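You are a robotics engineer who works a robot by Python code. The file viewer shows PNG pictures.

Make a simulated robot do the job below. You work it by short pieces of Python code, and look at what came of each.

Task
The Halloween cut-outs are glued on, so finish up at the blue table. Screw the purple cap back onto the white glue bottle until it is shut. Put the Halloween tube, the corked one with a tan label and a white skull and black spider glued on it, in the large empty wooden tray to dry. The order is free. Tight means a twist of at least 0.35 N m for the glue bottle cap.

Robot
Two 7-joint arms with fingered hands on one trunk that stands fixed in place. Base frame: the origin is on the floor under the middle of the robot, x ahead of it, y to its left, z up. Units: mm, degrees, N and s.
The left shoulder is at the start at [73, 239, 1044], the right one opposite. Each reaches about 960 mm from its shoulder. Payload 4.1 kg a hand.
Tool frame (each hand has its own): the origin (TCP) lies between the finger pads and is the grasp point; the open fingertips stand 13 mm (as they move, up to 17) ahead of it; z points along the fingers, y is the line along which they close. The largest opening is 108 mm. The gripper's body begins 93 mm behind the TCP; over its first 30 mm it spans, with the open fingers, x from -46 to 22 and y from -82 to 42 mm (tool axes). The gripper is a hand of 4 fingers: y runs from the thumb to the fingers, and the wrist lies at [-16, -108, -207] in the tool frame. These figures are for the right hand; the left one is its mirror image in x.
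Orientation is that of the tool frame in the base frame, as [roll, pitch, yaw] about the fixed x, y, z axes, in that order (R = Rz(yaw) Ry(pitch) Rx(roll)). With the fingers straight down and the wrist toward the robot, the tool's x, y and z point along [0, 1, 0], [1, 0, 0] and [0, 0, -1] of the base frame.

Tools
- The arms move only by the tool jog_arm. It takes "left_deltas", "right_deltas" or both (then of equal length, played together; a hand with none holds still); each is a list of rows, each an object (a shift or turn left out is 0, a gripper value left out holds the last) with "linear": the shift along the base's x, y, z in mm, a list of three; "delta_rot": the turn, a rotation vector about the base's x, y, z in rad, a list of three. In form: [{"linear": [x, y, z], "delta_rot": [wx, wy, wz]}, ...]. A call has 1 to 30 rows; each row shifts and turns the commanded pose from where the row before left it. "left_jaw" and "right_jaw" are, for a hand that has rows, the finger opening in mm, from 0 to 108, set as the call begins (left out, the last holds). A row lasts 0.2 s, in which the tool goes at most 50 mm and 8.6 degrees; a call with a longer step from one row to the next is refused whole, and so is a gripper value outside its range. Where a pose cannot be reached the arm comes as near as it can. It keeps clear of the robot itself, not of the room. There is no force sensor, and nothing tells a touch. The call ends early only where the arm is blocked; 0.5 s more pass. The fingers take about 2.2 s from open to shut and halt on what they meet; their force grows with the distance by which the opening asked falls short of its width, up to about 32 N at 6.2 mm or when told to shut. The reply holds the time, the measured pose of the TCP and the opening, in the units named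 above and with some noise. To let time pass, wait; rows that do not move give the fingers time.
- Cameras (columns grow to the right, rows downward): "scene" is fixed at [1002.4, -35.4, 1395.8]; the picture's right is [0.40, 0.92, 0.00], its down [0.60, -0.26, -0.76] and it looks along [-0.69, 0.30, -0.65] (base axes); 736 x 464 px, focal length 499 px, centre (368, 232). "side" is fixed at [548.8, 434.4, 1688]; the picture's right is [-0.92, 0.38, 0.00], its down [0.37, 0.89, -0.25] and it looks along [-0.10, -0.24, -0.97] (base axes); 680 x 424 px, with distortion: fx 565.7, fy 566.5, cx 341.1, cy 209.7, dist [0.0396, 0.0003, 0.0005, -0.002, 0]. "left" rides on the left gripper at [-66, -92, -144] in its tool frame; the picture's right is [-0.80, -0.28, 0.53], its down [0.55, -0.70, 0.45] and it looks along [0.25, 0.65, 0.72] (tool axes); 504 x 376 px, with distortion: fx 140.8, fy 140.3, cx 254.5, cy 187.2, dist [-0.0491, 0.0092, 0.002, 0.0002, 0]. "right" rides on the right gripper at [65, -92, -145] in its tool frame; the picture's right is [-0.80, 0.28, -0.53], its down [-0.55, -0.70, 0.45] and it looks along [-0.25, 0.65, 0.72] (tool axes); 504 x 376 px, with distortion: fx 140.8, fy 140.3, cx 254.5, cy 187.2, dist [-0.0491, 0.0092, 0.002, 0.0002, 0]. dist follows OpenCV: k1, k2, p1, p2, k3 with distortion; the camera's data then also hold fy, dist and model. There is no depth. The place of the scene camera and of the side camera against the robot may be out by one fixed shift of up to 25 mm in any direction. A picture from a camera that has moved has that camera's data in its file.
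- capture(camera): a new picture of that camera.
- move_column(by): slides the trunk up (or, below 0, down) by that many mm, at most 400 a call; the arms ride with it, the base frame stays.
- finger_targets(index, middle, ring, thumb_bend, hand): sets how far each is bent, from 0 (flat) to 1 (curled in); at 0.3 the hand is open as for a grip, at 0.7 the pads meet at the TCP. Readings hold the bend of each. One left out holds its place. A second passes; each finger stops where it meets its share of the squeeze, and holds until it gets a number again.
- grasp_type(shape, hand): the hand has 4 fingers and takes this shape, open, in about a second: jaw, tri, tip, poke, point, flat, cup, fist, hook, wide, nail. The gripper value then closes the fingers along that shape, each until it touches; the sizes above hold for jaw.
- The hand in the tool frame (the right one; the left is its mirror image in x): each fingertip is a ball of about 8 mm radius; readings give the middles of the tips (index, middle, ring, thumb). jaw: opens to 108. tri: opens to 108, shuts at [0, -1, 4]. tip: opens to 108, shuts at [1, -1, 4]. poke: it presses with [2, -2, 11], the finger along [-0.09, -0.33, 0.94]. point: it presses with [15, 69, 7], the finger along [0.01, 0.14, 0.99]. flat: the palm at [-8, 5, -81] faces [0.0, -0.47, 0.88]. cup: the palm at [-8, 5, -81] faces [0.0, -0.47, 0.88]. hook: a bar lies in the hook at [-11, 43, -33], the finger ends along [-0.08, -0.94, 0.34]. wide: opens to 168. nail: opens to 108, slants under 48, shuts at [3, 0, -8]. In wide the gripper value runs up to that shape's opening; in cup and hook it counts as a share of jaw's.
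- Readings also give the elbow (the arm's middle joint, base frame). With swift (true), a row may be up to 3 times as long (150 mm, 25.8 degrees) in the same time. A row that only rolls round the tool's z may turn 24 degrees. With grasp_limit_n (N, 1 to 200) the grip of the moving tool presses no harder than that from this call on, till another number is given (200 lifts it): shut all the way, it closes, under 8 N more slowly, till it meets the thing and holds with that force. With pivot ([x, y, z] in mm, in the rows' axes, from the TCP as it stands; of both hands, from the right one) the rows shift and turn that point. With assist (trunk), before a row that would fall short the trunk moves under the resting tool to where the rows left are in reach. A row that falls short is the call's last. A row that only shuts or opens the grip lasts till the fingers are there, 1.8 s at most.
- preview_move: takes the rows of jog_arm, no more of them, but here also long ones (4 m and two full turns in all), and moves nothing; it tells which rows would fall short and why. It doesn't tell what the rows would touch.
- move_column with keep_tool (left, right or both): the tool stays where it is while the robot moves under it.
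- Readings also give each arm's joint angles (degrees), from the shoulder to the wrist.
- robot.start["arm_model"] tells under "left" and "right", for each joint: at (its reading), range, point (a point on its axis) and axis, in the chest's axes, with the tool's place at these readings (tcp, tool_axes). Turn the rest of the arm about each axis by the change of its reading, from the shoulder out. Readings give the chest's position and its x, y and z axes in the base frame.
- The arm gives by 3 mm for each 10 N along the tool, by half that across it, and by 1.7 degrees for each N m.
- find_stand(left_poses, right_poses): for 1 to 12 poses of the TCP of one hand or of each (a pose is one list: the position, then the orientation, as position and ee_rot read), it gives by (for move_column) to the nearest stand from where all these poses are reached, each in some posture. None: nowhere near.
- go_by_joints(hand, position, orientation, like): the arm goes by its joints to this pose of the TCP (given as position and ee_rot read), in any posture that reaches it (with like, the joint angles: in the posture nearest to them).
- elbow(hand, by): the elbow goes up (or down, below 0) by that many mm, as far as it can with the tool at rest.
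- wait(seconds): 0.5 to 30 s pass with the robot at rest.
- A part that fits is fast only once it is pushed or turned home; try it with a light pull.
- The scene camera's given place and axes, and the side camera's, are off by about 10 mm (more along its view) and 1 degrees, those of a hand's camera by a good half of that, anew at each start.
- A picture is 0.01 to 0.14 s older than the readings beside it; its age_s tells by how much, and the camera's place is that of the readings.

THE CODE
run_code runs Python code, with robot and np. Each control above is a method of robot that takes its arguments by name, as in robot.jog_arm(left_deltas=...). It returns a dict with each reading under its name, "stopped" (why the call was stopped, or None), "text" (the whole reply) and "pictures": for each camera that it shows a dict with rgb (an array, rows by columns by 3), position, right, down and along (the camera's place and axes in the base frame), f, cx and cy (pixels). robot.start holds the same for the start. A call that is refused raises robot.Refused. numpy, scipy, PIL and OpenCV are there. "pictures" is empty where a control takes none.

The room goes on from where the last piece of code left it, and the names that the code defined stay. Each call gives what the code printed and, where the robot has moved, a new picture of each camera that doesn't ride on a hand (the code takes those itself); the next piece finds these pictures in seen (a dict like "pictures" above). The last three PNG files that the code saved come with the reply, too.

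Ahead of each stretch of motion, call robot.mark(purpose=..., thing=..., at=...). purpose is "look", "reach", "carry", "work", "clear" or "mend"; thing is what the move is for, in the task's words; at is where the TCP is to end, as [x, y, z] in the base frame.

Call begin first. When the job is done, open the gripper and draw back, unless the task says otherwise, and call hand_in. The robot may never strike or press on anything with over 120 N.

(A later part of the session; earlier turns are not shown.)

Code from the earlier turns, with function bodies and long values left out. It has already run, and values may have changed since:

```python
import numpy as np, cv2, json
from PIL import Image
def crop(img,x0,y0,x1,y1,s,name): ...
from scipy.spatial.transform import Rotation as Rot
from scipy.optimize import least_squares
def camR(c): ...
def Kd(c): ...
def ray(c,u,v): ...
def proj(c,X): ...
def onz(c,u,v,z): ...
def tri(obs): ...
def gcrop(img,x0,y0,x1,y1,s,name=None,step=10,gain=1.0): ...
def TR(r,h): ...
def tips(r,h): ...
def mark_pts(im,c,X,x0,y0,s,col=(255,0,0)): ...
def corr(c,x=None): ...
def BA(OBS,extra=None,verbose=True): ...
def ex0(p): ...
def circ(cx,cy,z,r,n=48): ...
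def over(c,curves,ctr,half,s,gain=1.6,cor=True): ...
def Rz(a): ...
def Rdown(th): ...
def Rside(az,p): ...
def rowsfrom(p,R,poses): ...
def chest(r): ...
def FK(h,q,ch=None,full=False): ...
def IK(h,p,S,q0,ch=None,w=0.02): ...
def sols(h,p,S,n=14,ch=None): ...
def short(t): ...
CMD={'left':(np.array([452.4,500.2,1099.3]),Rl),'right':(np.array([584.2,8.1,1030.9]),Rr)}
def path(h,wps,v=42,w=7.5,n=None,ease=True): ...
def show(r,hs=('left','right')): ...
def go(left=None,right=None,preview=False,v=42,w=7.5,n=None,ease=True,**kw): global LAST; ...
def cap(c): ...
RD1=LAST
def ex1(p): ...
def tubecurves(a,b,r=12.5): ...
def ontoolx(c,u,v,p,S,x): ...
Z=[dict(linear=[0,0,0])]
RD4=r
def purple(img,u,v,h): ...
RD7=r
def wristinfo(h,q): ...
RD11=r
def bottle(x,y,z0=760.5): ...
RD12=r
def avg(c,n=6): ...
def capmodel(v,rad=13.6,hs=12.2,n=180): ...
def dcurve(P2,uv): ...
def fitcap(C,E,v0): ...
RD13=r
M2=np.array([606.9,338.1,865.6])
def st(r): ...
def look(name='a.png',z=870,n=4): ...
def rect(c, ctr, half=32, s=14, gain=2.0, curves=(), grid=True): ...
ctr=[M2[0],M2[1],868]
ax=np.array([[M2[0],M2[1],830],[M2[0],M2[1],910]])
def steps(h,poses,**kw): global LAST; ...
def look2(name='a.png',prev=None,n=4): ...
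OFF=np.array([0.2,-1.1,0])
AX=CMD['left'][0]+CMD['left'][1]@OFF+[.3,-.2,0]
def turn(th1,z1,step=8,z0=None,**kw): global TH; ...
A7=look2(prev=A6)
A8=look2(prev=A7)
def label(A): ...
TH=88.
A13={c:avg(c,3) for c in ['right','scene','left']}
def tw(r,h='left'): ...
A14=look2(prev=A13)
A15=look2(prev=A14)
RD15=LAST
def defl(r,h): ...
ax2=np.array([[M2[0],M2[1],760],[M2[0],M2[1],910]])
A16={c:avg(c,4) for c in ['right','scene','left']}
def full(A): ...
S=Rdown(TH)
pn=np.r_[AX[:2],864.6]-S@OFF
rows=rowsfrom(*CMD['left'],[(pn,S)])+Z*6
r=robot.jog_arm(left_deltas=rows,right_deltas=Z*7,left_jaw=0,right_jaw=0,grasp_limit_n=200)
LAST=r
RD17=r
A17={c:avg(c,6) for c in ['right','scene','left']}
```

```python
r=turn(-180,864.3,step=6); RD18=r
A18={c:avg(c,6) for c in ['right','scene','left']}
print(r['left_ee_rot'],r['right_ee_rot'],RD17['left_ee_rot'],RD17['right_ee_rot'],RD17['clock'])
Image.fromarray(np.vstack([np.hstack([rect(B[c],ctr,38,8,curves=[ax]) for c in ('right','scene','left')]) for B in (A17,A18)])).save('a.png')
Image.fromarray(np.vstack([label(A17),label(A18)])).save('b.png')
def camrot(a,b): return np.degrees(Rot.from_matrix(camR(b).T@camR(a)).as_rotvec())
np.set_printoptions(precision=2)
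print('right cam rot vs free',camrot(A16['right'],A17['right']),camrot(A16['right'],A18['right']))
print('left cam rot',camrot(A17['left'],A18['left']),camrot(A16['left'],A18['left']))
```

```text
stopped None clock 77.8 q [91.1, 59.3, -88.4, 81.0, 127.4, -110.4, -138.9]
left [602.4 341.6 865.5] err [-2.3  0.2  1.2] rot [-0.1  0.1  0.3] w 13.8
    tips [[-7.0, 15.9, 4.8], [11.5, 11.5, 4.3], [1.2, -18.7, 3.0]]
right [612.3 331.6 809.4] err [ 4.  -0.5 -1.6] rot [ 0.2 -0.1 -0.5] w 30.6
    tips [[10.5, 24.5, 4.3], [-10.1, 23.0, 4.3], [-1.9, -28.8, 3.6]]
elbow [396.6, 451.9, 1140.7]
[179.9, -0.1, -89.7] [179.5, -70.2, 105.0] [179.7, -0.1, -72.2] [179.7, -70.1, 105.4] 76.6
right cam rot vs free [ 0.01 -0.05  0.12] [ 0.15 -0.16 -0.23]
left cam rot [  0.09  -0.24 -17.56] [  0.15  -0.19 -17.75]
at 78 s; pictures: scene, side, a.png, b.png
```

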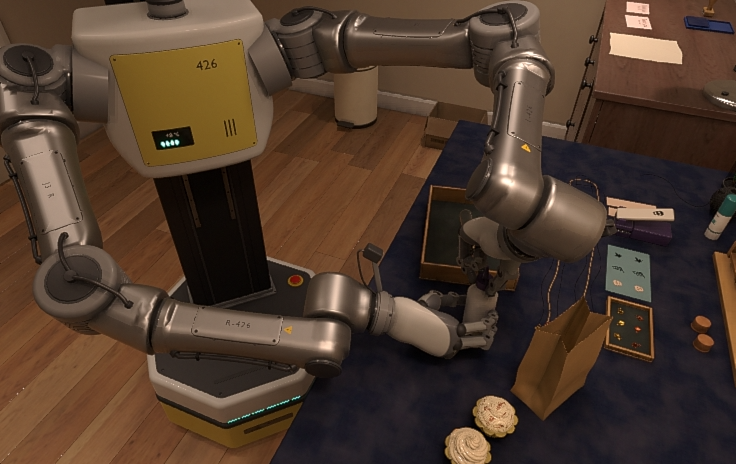

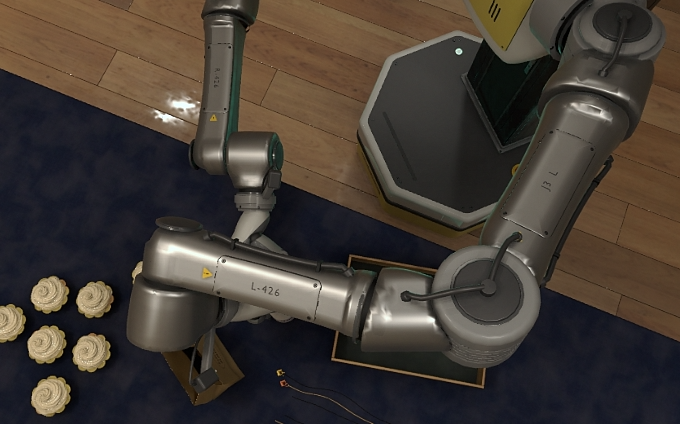

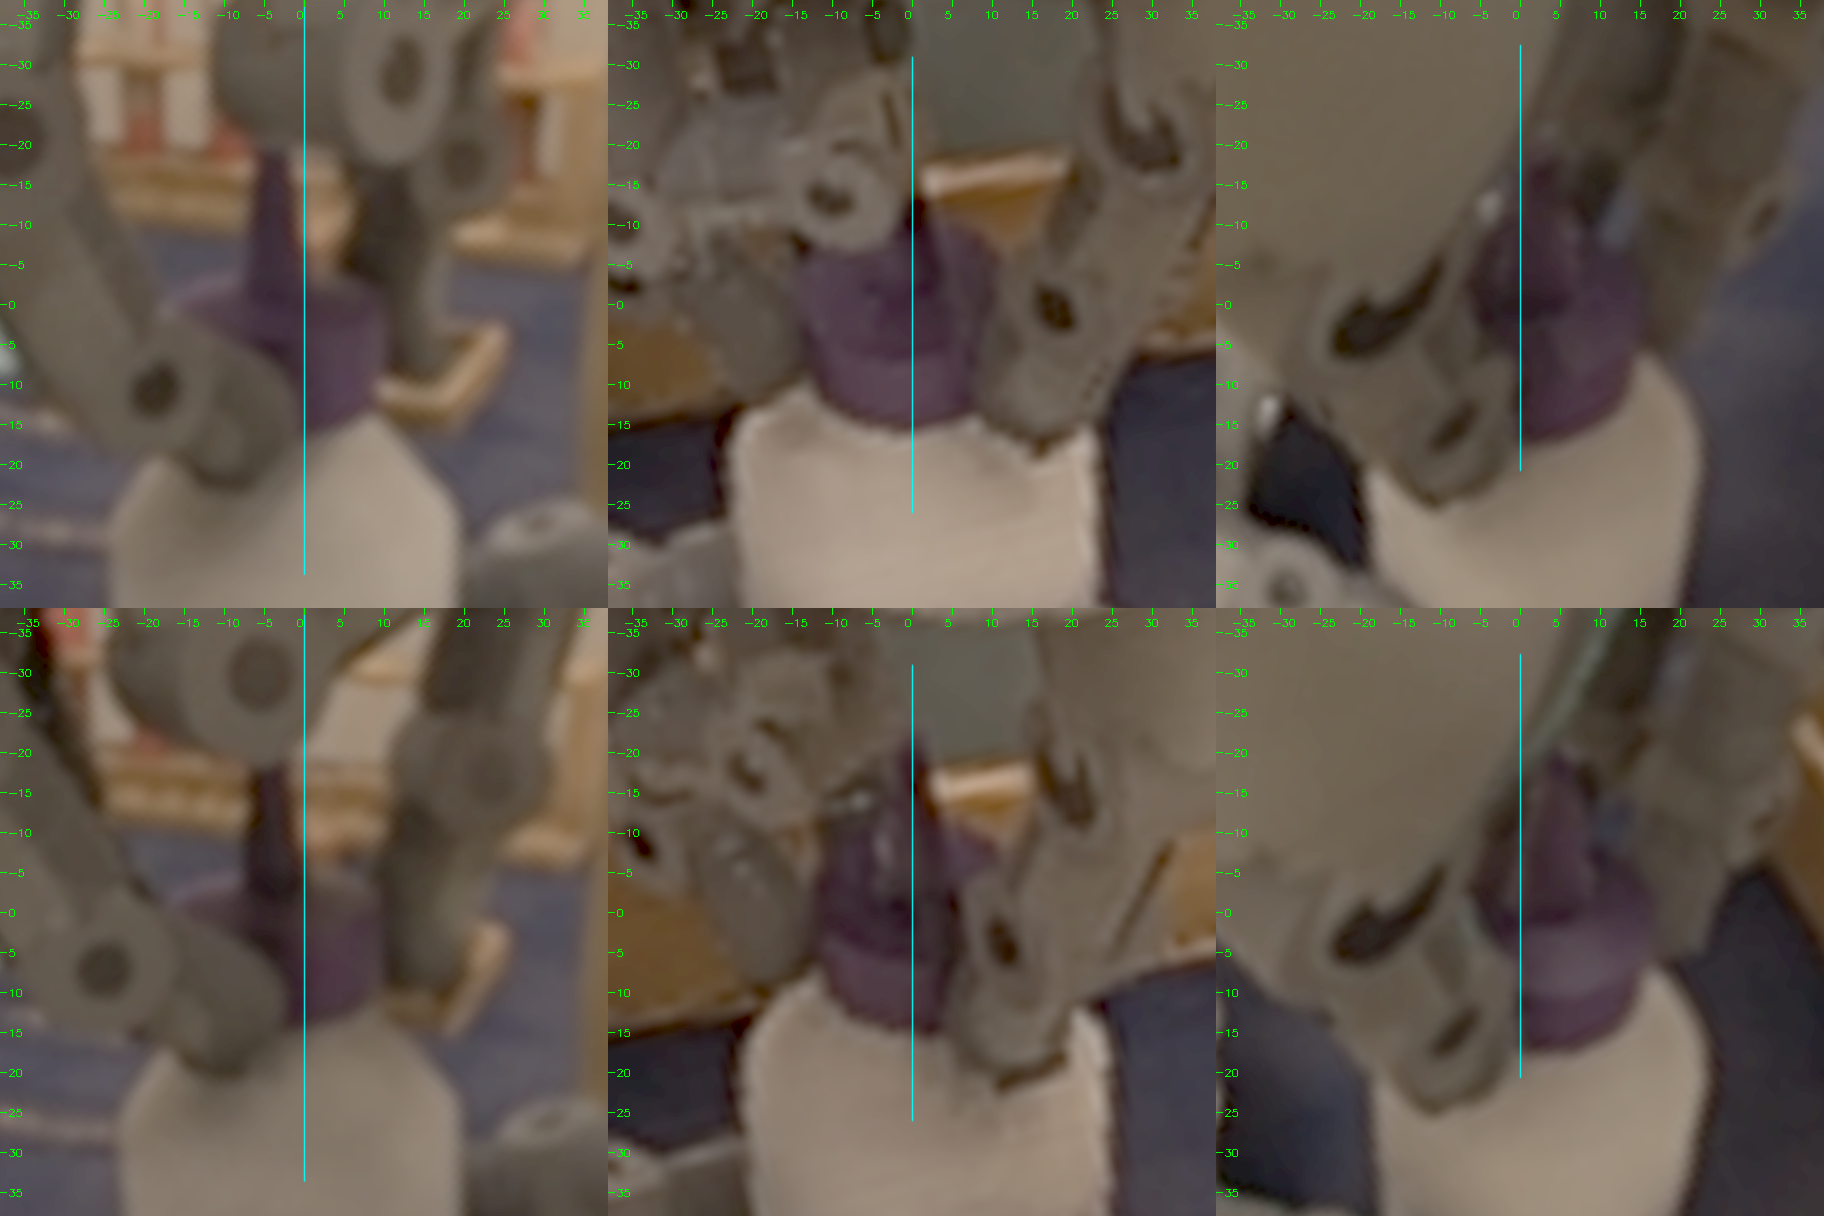

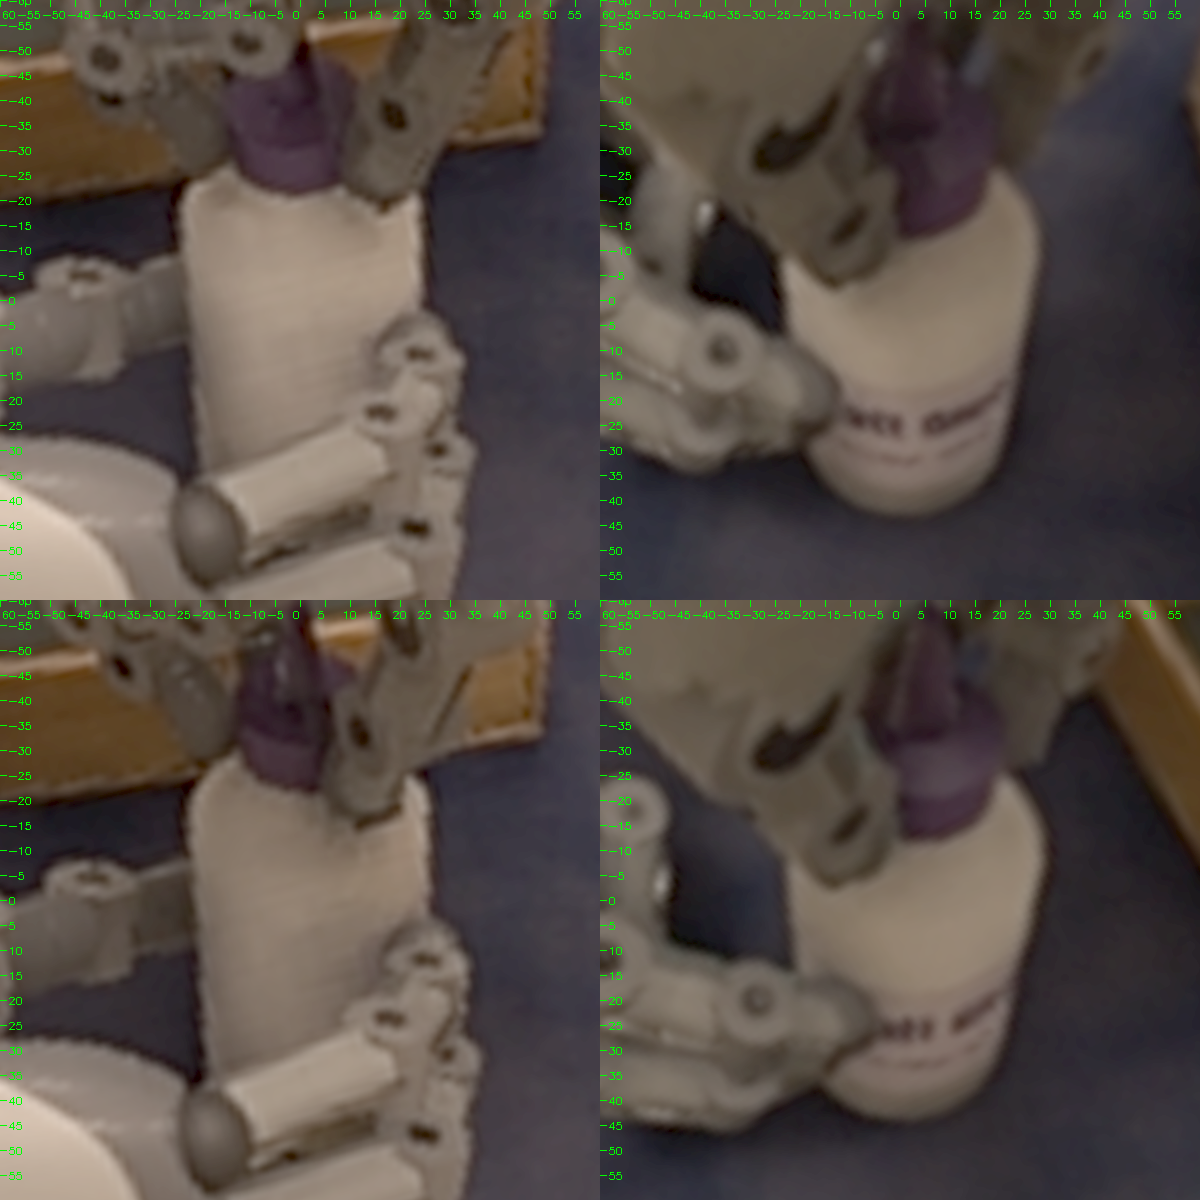

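```python
r=robot.wait(seconds=1.0); LAST=r; st(r); RD19=r
A19={c:avg(c,6) for c in ['right','scene','left']}
def relpose(a,b,maskfn=None,show_=None):
    # pose change of a hand camera from static points on the table plane
    ca=corr(a); g0=cv2.cvtColor(a['rgb'],cv2.COLOR_RGB2GRAY); g1=cv2.cvtColor(b['rgb'],cv2.COLOR_RGB2GRAY)
    m=maskfn(g0.shape); p0=cv2.goodFeaturesToTrack(g0,300,0.005,5,mask=m)
    p1,ok,err=cv2.calcOpticalFlowPyrLK(g0,g1,p0,None,winSize=(13,13),maxLevel=1,criteria=(3,50,1e-4))
    p0=p0[ok[:,0]==1,0];p1=p1[ok[:,0]==1,0]
    X=[]
    for u,v in p0:
        o,w=ray(ca,u,v); t=(785-o[2])/w[2] if w[2]<0 else 1e9; X.append(o+w*min(t,900))
    X=np.array(X)
    def f(v):
        R=Rot.from_rotvec(np.radians(v[3:])).as_matrix(); c=dict(ca); M_=camR(ca)@R.T
        c.update(position=ca['position']+v[:3],right=M_[0],down=M_[1],along=M_[2]); return (proj(c,X)-p1).ravel()
    s=least_squares(f,np.zeros(6),loss='cauchy',f_scale=.1)
    e=np.linalg.norm(s.fun.reshape(-1,2),axis=1)
    if show_:
        im=cv2.resize(a['rgb'],None,fx=2,fy=2)
        for q,w_,ee in zip(p0,p1,e): cv2.line(im,tuple((q*2).astype(int)),tuple((q*2+(w_-q)*20).astype(int)),(0,255,0) if ee<.2 else (255,0,0),1); cv2.circle(im,tuple((q*2).astype(int)),2,(0,255,0) if ee<.2 else (255,0,0),-1)
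        Image.fromarray(im).save(show_)
    return s.x,len(p0),np.median(e).round(3)
def mR(sh):
    m=np.zeros(sh,np.uint8); m[:140,260:]=255; m[250:,:215]=255; m[215:,:170]=255; return m
for nm,a,b in (('16-17',A16,A17),('16-18',A16,A18),('18-19',A18,A19),('16-19',A16,A19),('16-15',A16,A15),('13-14',A13,A14)):
    print(nm,relpose(a['right'],b['right'],mR,'a.png' if nm=='16-19' else None))
Image.fromarray(cv2.resize(A19['left']['rgb'],None,fx=2,fy=2)).save('b.png')
```

```text
left [602.4 341.8 865.5] err [-2.3  0.4  1.2] rot [-0.1  0.2  0.2] w 13.7
    tips [[-5.2, 16.1, 4.3], [11.3, 13.3, 4.2], [1.2, -18.7, 3.0]]
right [612.  331.7 809.4] err [ 3.66 -0.37 -1.6 ] rot [ 0.2 -0.2 -0.3] w 30.0
    tips [[9.5, 23.6, 4.6], [-10.7, 24.1, 3.7], [-2.1, -27.8, 3.3]]
16-17 (array([-0.32, -0.33,  0.17,  0.01, -0.05,  0.11]), 269, np.float64(0.193))
16-18 (array([ 0.82,  0.32, -0.17,  0.15, -0.08, -0.27]), 268, np.float64(0.162))
18-19 (array([-0.19,  0.15,  0.13, -0.04, -0.03,  0.08]), 289, np.float64(0.153))
16-19 (array([ 0.72,  0.43, -0.12,  0.12, -0.11, -0.18]), 267, np.float64(0.164))
16-15 (array([-0.48,  2.59,  1.11,  0.23, -0.13, -0.24]), 269, np.float64(0.241))
13-14 (array([-0.33,  0.01, -0.26,  0.04, -0.  , -0.05]), 270, np.float64(0.115))
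at 79 s; pictures: scene, side, a.png, b.png
```

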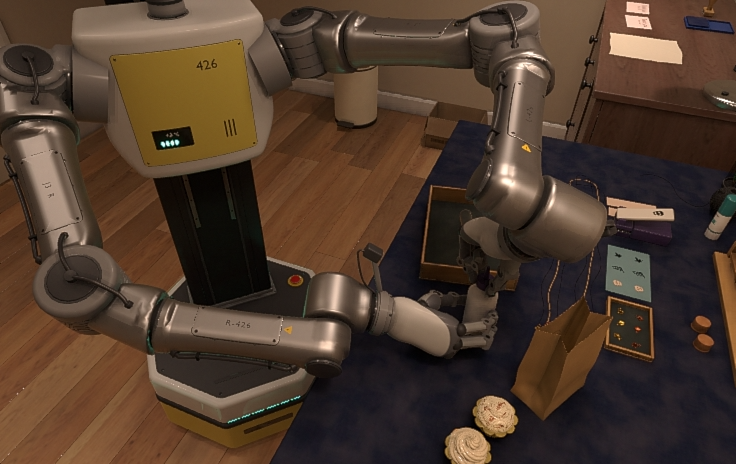

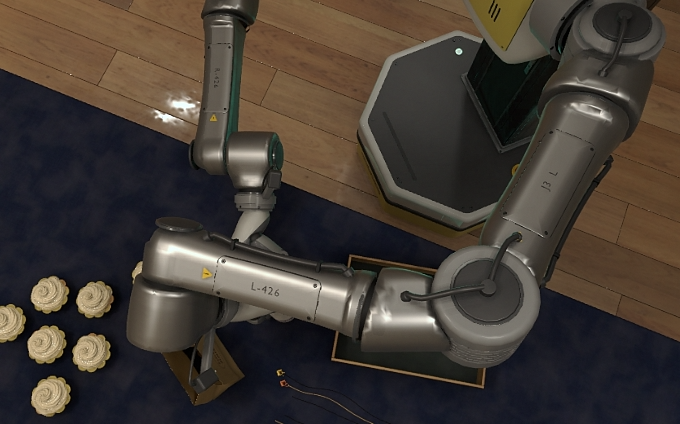

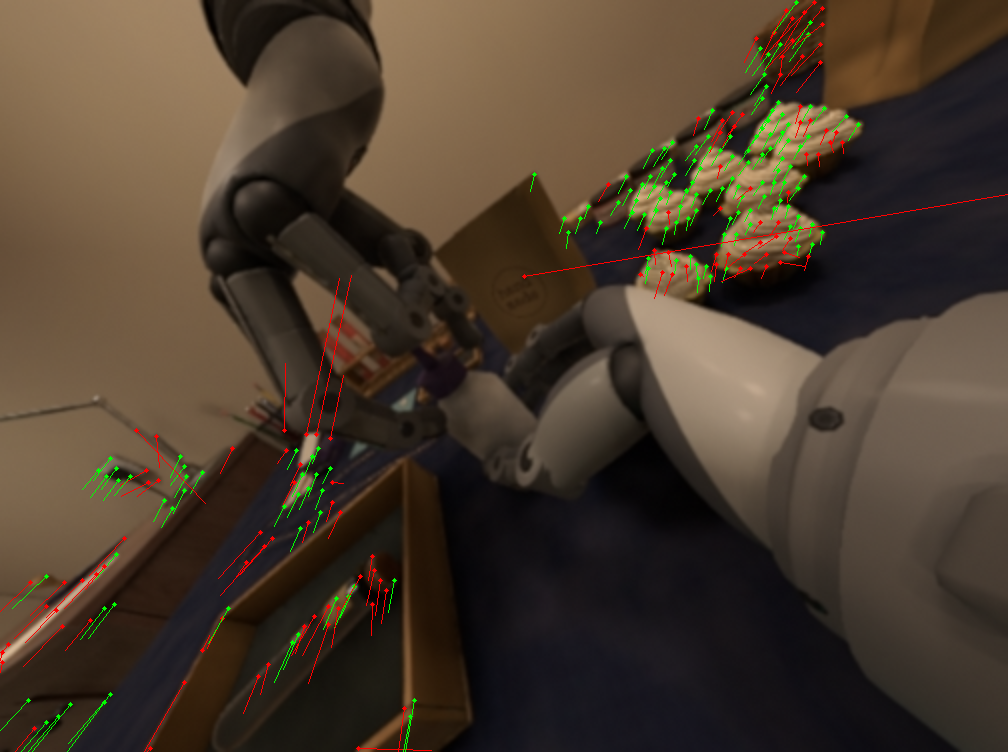

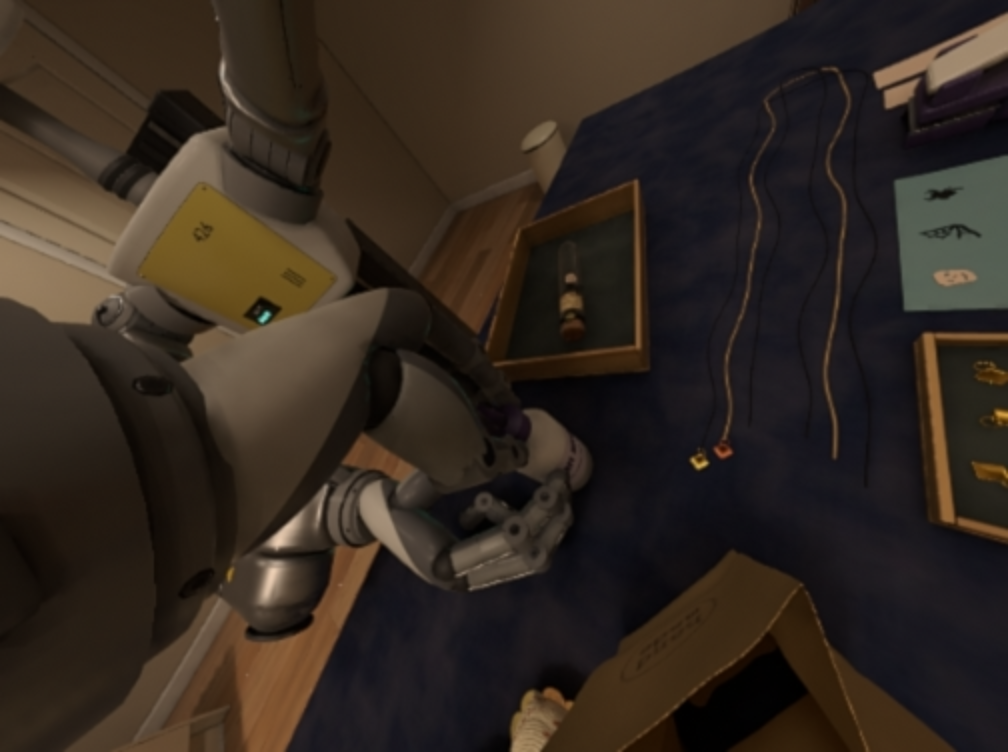

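```python
r=turn(-194,864.3,step=7); RD20=r
A20={c:avg(c,6) for c in ['left','right','scene']}
print('right',relpose(A16['right'],A20['right'],mR))
print('left twist',tw(r), r['right_joint angles'],RD17['right_joint angles'],RD18['right_joint angles'])
Image.fromarray(np.vstack([np.hstack([rect(B[c],ctr,38,8,curves=[ax]) for c in ('right','scene','left')]) for B in (A19,A20)])).save('a.png')
Image.fromarray(np.vstack([label(A19),label(A20)])).save('b.png')
```

```text
stopped None clock 79.7 q [93.6, 58.5, -91.8, 84.3, 123.5, -111.5, -150.0]
left [602.1 341.2 865.5] err [-2.68 -0.46  1.2 ] rot [-0.4  0.3  0.6] w 11.7
    tips [[-16.4, 12.8, 4.4], [9.5, 10.4, 2.9], [0.6, -17.5, 2.9]]
right [612.2 332.9 809.1] err [ 3.86  0.83 -1.9 ] rot [ 0.2 -0.  -0.7] w 30.0
    tips [[9.5, 23.6, 4.6], [-10.8, 22.6, 4.2], [-1.3, -29.1, 2.8]]
elbow [396.8, 444.2, 1149.2]
right (array([ 0.72,  1.06,  0.23,  0.2 , -0.04, -0.41]), 266, np.float64(0.264))
left twist 0.5991229184142851 [68.0, 10.1, -69.8, 63.5, -105.3, 9.2, -110.0] [68.4, 10.5, -70.8, 63.9, -103.1, 8.8, -111.6] [68.2, 10.2, -71.0, 63.2, -103.0, 8.2, -111.8]
at 80 s; pictures: scene, side, a.png, b.png
```

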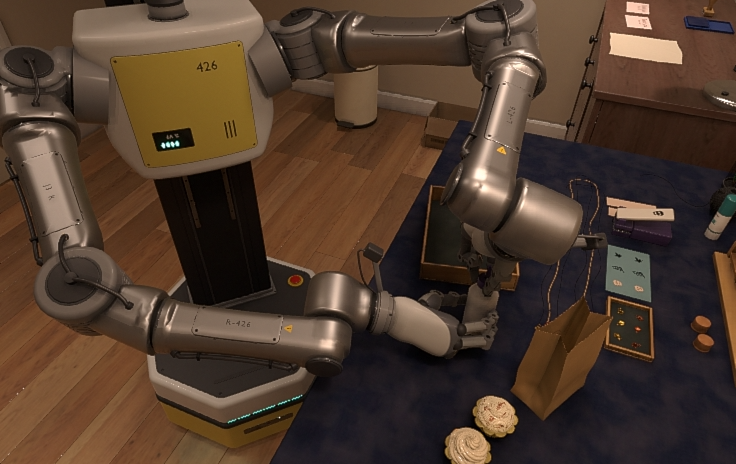

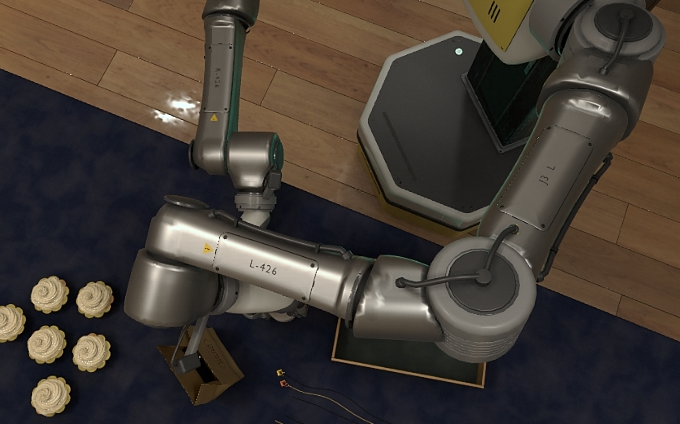

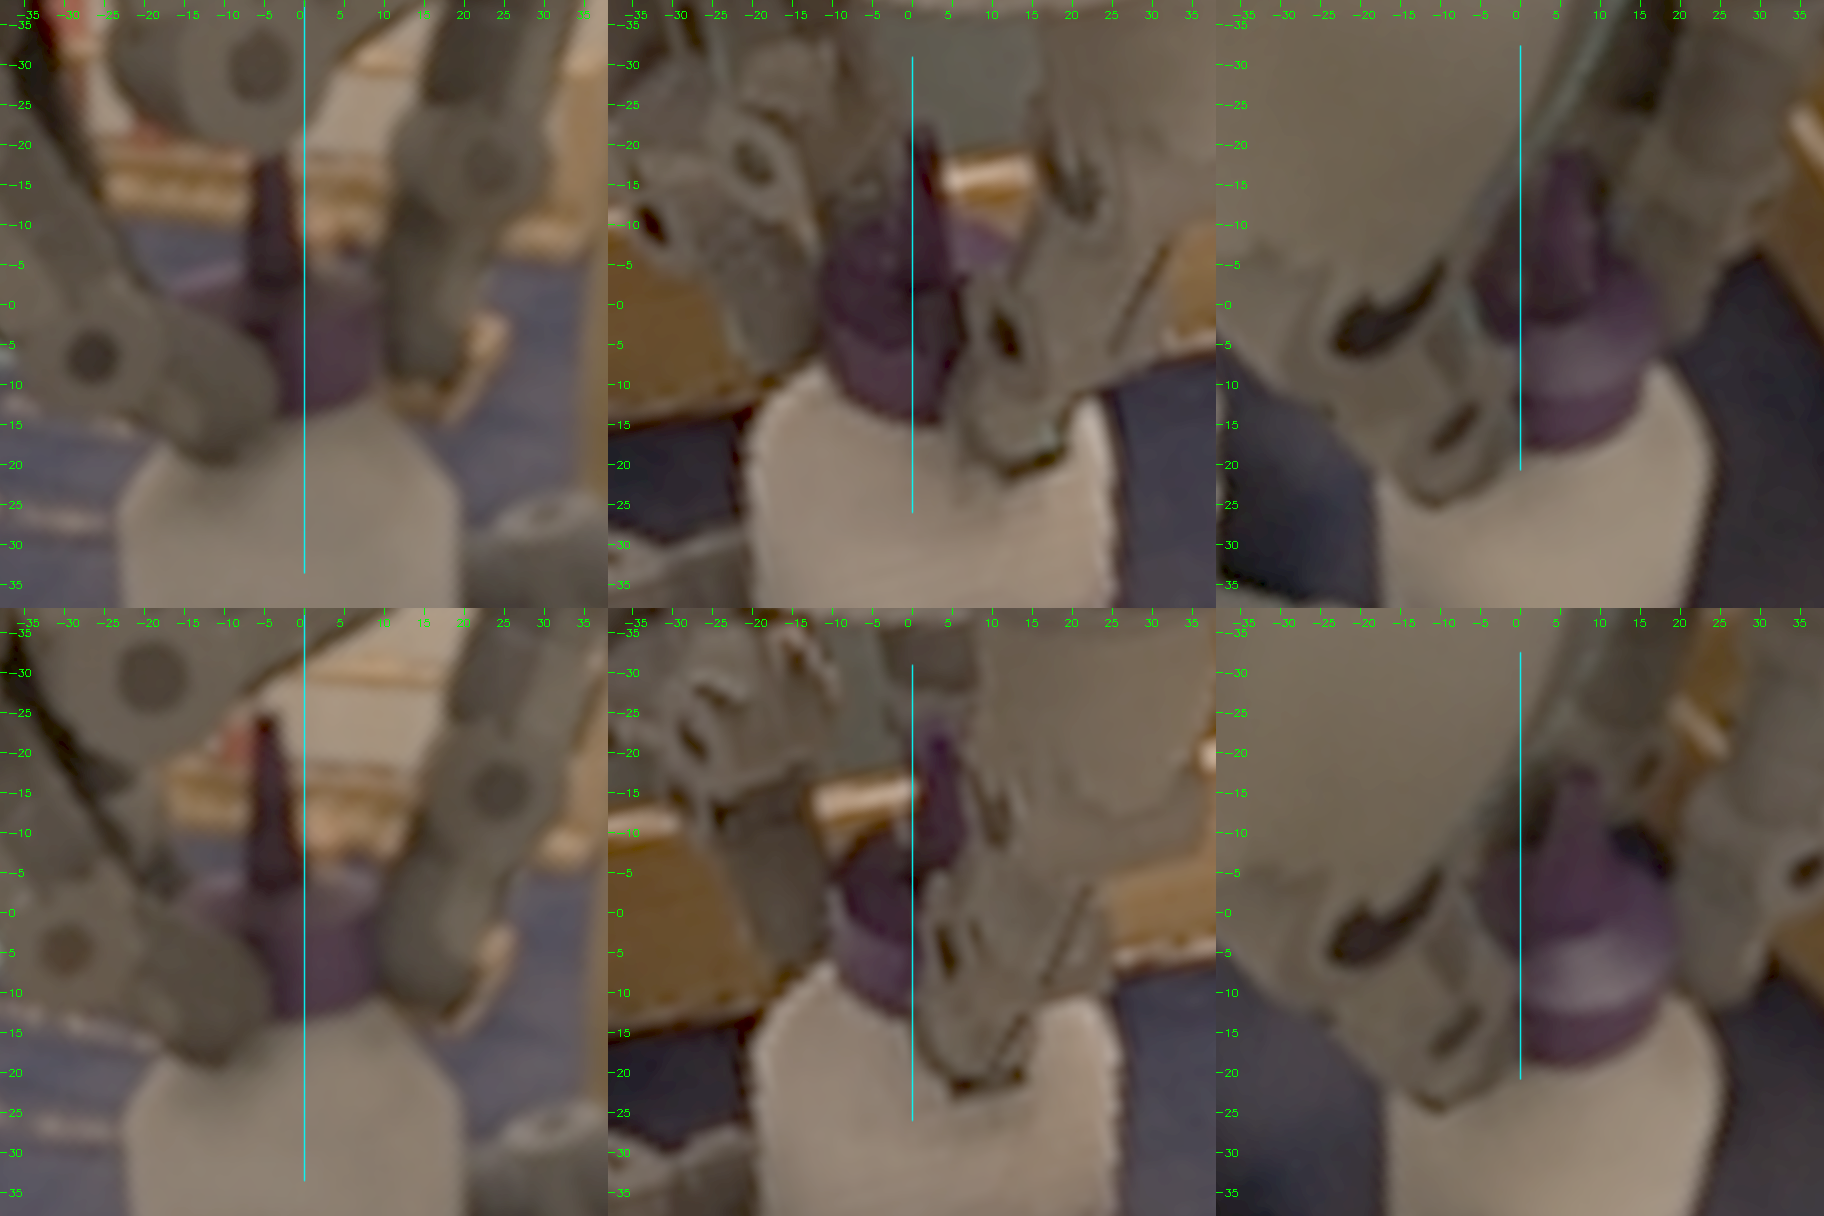

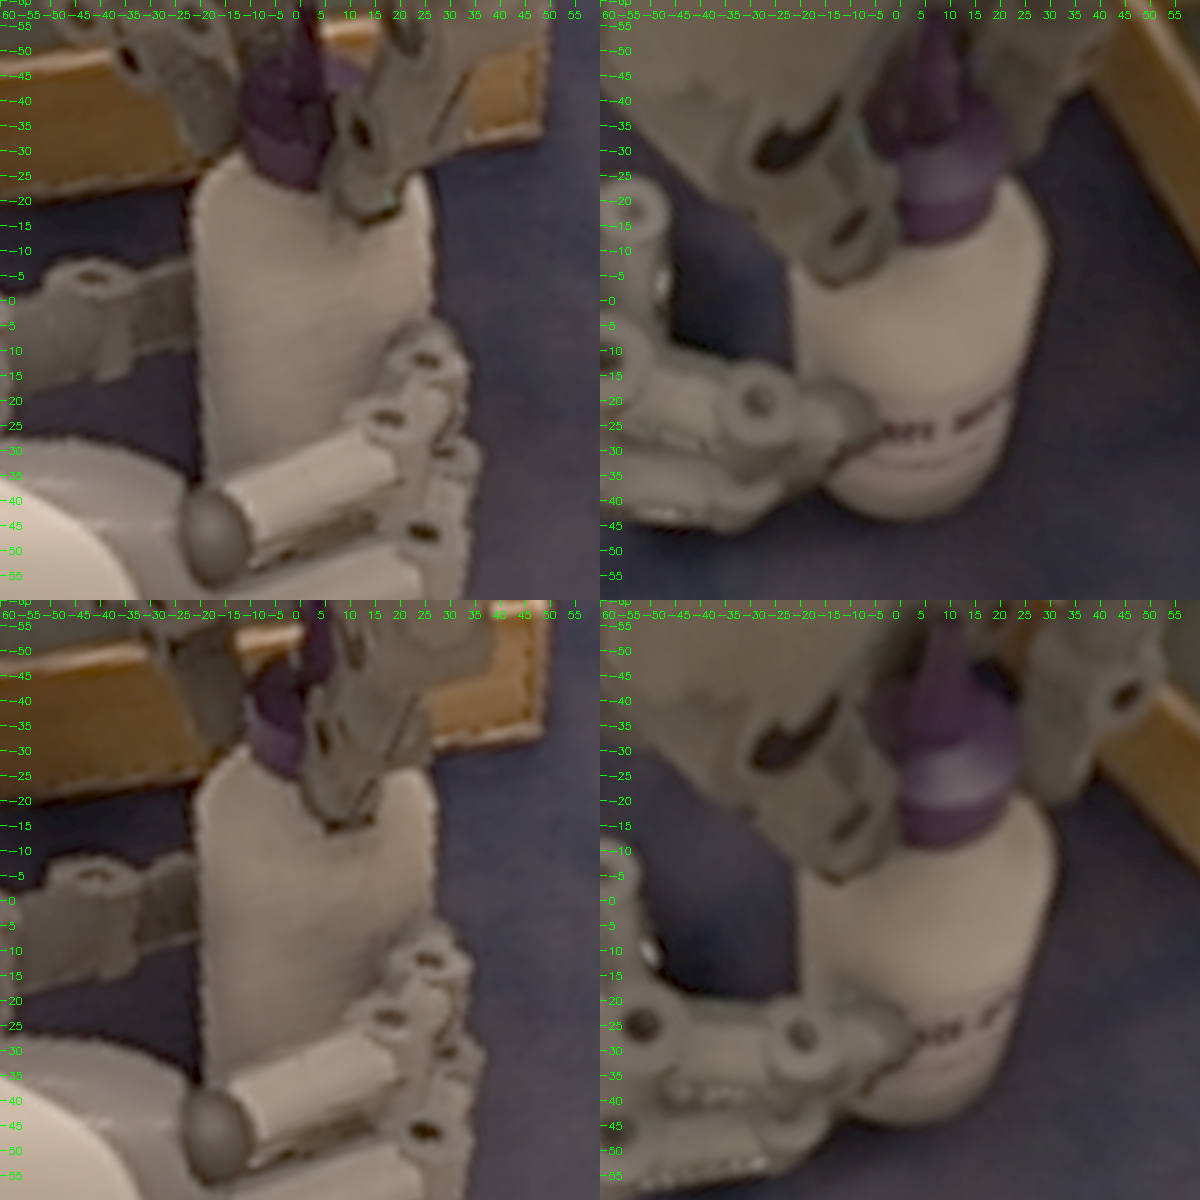

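```python
r=turn(-204,864.3,step=5); RD21=r
A21={c:avg(c,6) for c in ['left','right','scene']}
print('right',relpose(A16['right'],A21['right'],mR))
print('left twist',tw(r))
Image.fromarray(np.vstack([np.hstack([rect(B[c],ctr,38,8,curves=[ax]) for c in ('right','scene','left')]) for B in (A20,A21)])).save('a.png')
Image.fromarray(np.vstack([label(A20),label(A21)])).save('b.png')
```

```text
stopped None clock 80.7 q [95.7, 58.3, -94.9, 88.2, 119.8, -111.1, -157.7]
left [602.5 341.4 865.1] err [-2.38 -0.43  0.8 ] rot [ 0.1  0.2 -0. ] w 11.7
    tips [[-16.7, 14.7, 4.0], [10.3, 8.0, 2.1], [0.1, -16.6, 2.1]]
right [612.4 333.5 810.2] err [ 4.06  1.43 -0.8 ] rot [ 0.2  0.1 -0.6] w 29.9
    tips [[10.1, 25.7, 4.4], [-9.6, 23.9, 4.2], [-2.1, -28.0, 2.4]]
elbow [401.2, 441.6, 1159.0]
right (array([ 1.34,  1.52,  0.52,  0.14,  0.07, -0.37]), 267, np.float64(0.216))
left twist -2.100395288073715e-15
at 81 s; pictures: scene, side, a.png, b.png
```

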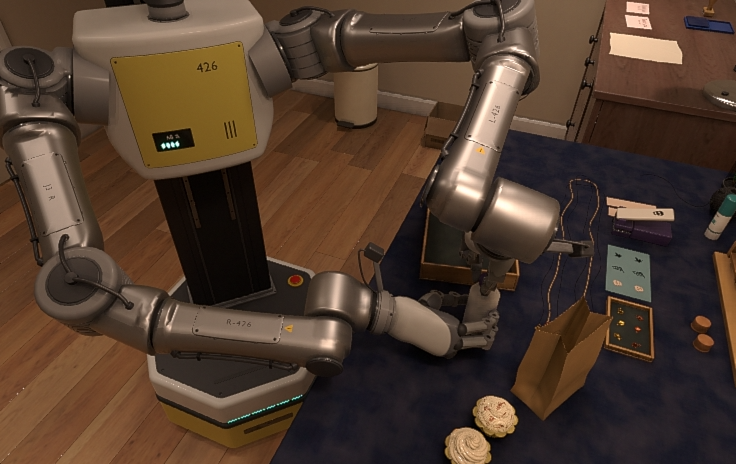

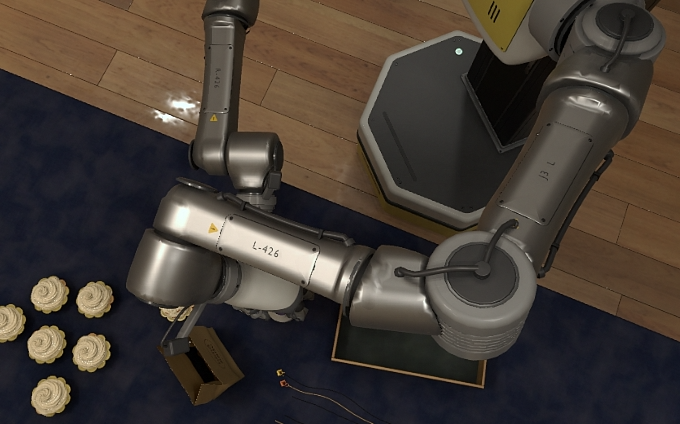

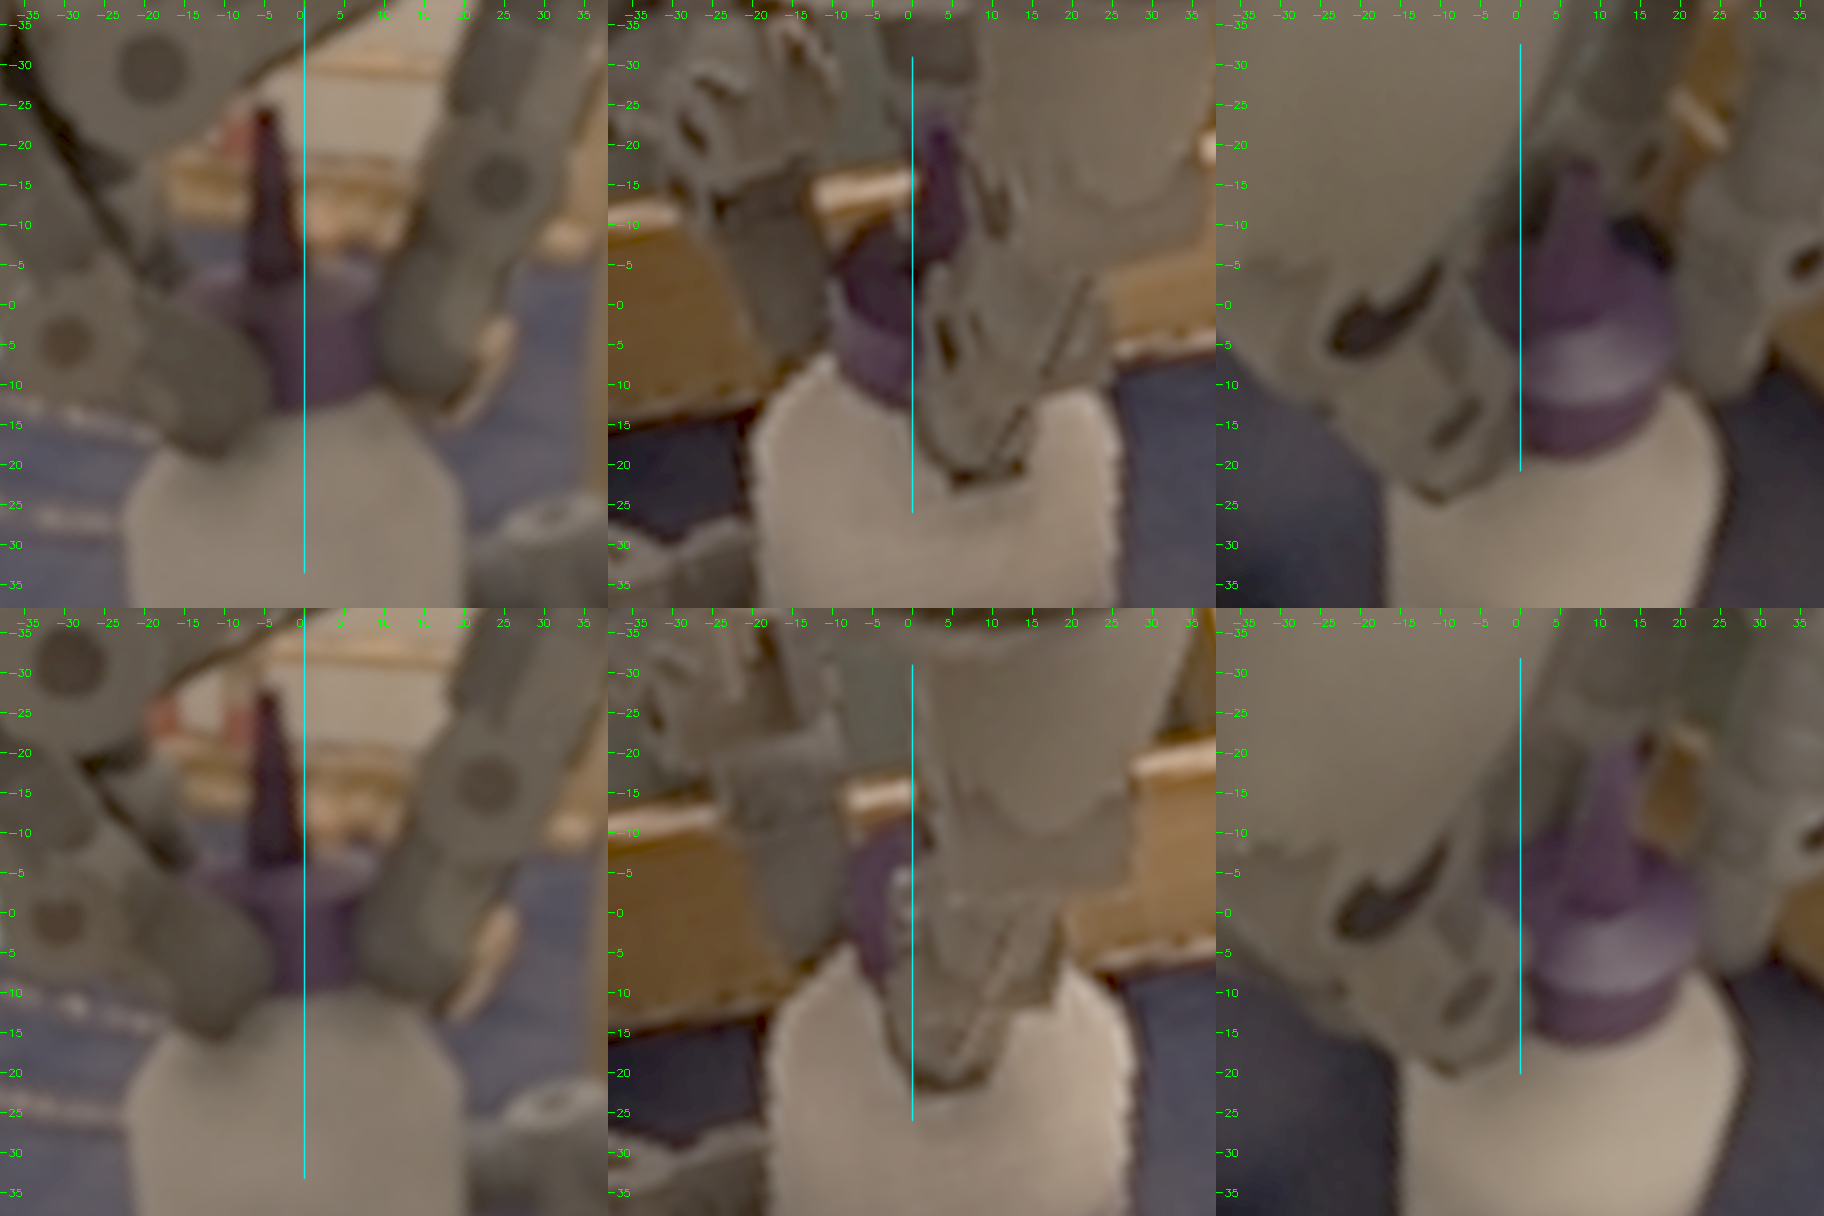

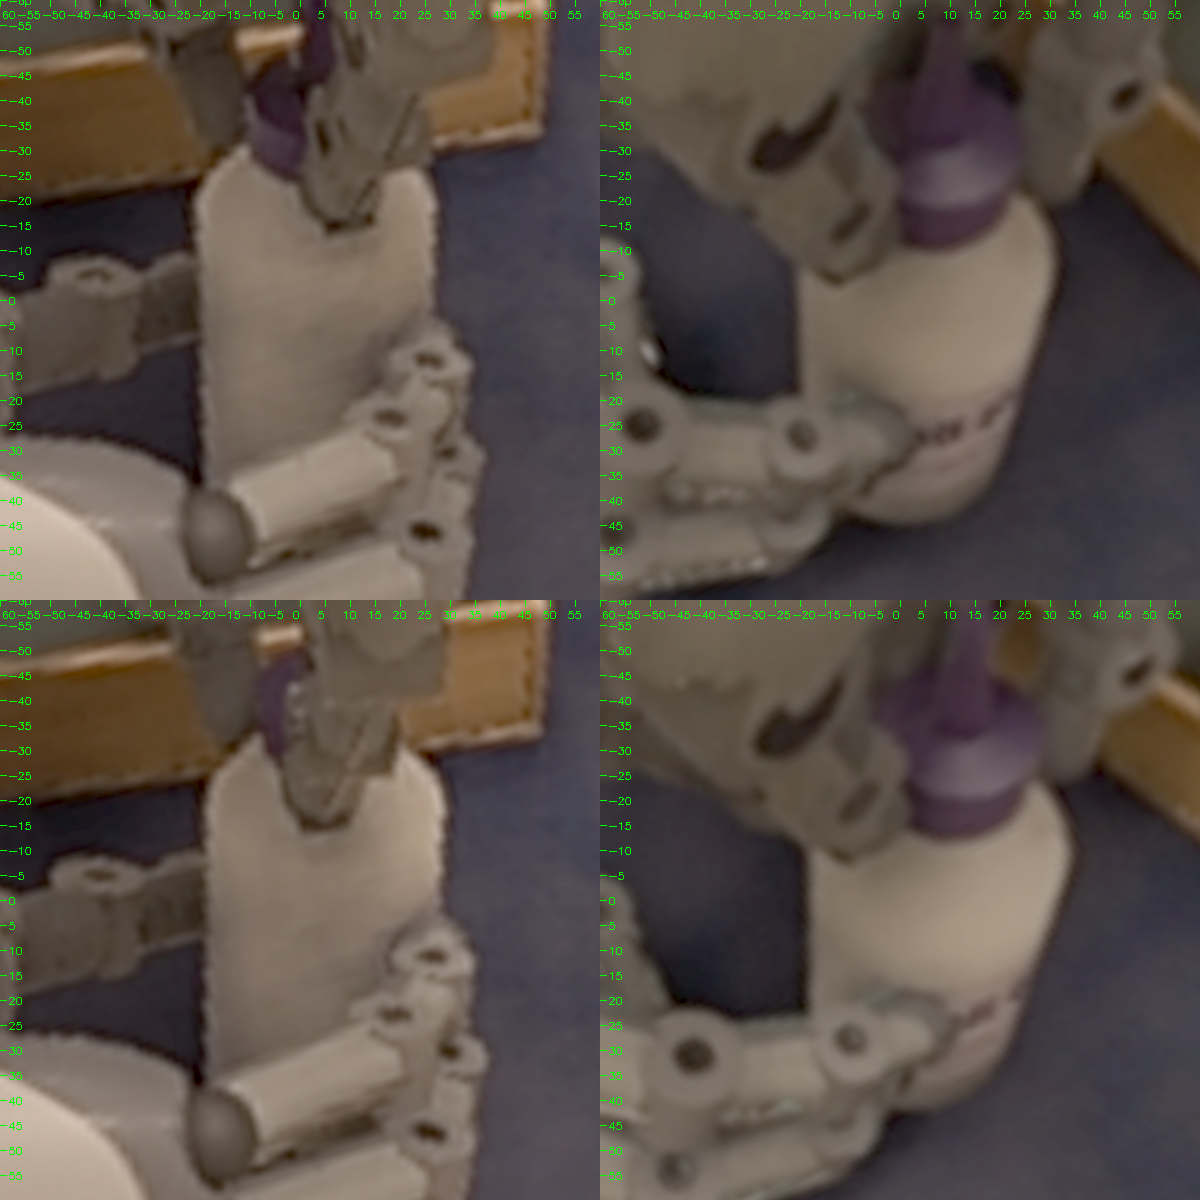

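```python
robot.mark(purpose='clear',thing='purple cap',at=[603,341,865])
r=robot.jog_arm(left_deltas=Z,left_jaw=54); LAST=r; st(r); RD22=r
A22={c:avg(c,6) for c in ['left','right','scene']}
def mL(sh):
    m=np.zeros(sh,np.uint8); m[:,310:]=255; m[:175,240:]=255; m[300:,180:]=255; return m
def totcp(c,v,p):
    return v[:3]+np.cross(np.radians(v[3:]),p-corr(c)['position'])
for h,mk in (('left',mL),('right',mR)):
    v,n,e=relpose(A22[h],A21[h],mk,'b.png' if h=='left' else None); print(h,'loaded minus free: rot',v[3:],'tcp',totcp(A22[h],v,np.array(r[h+'_position'])),n,e)
print(RD21['left_joint angles'],RD22['left_joint angles']);print(RD21['right_joint angles'],RD22['right_joint angles'])
v,n,e=relpose(A16['left'],A17['left'],mL); print('left 16-17',v[3:],totcp(A16['left'],v,np.array(r['left_position'])),n,e)
v,n,e=relpose(A16['left'],A15['left'],mL); print('left 16-15',v[3:],totcp(A16['left'],v,np.array(r['left_position'])),n,e)
v,n,e=relpose(A7['left'],A8['left'],mL); print('left press',v[3:],totcp(A7['left'],v,np.array(r['left_position'])),n,e)
v,n,e=relpose(A18['left'],A19['left'],mL); print('left 18-19',v[3:],totcp(A18['left'],v,np.array(r['left_position'])),n,e)
Image.fromarray(full(A22)).save('a.png')
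```

```text
left [604.  341.5 864.3] err [-0.88 -0.33  0.  ] rot [-0.2  0.3 -0.3] w 54.1
    tips [[-9.2, 34.7, 3.6], [9.2, 34.9, 3.5], [2.8, -35.4, 3.0]]
right [609.  331.1 808.8] err [ 0.66 -0.97 -2.2 ] rot [ 0.2  0.1 -0.1] w 30.2
    tips [[8.4, 25.5, 4.0], [-9.1, 23.6, 4.1], [-1.6, -27.0, 2.8]]
left loaded minus free: rot [ 0.18 -0.06  0.23] tcp [-0.05 -1.02 -0.58] 230 0.227
right loaded minus free: rot [ 0.09  0.1  -0.37] tcp [1.88 1.48 1.07] 266 0.202
[95.7, 58.3, -94.9, 88.2, 119.8, -111.1, -157.7] [95.7, 58.4, -94.8, 88.2, 119.7, -111.2, -158.1]
[68.2, 10.0, -69.8, 63.5, -105.2, 9.4, -110.0] [68.3, 10.4, -70.6, 63.8, -103.5, 8.9, -111.2]
left 16-17 [-0.08  0.09 -0.12] [-1.47  1.75 -0.22] 132 0.268
left 16-15 [-0.62  0.1   0.23] [-0.66 -2.9   1.41] 125 0.334
left press [-0.15  0.02 -0.  ] [ 0.44  0.25 -0.55] 128 0.214
left 18-19 [-0.01  0.04 -0.11] [ 0.09  0.12 -0.3 ] 193 0.246
at 83 s; pictures: scene, side, b.png, a.png
```

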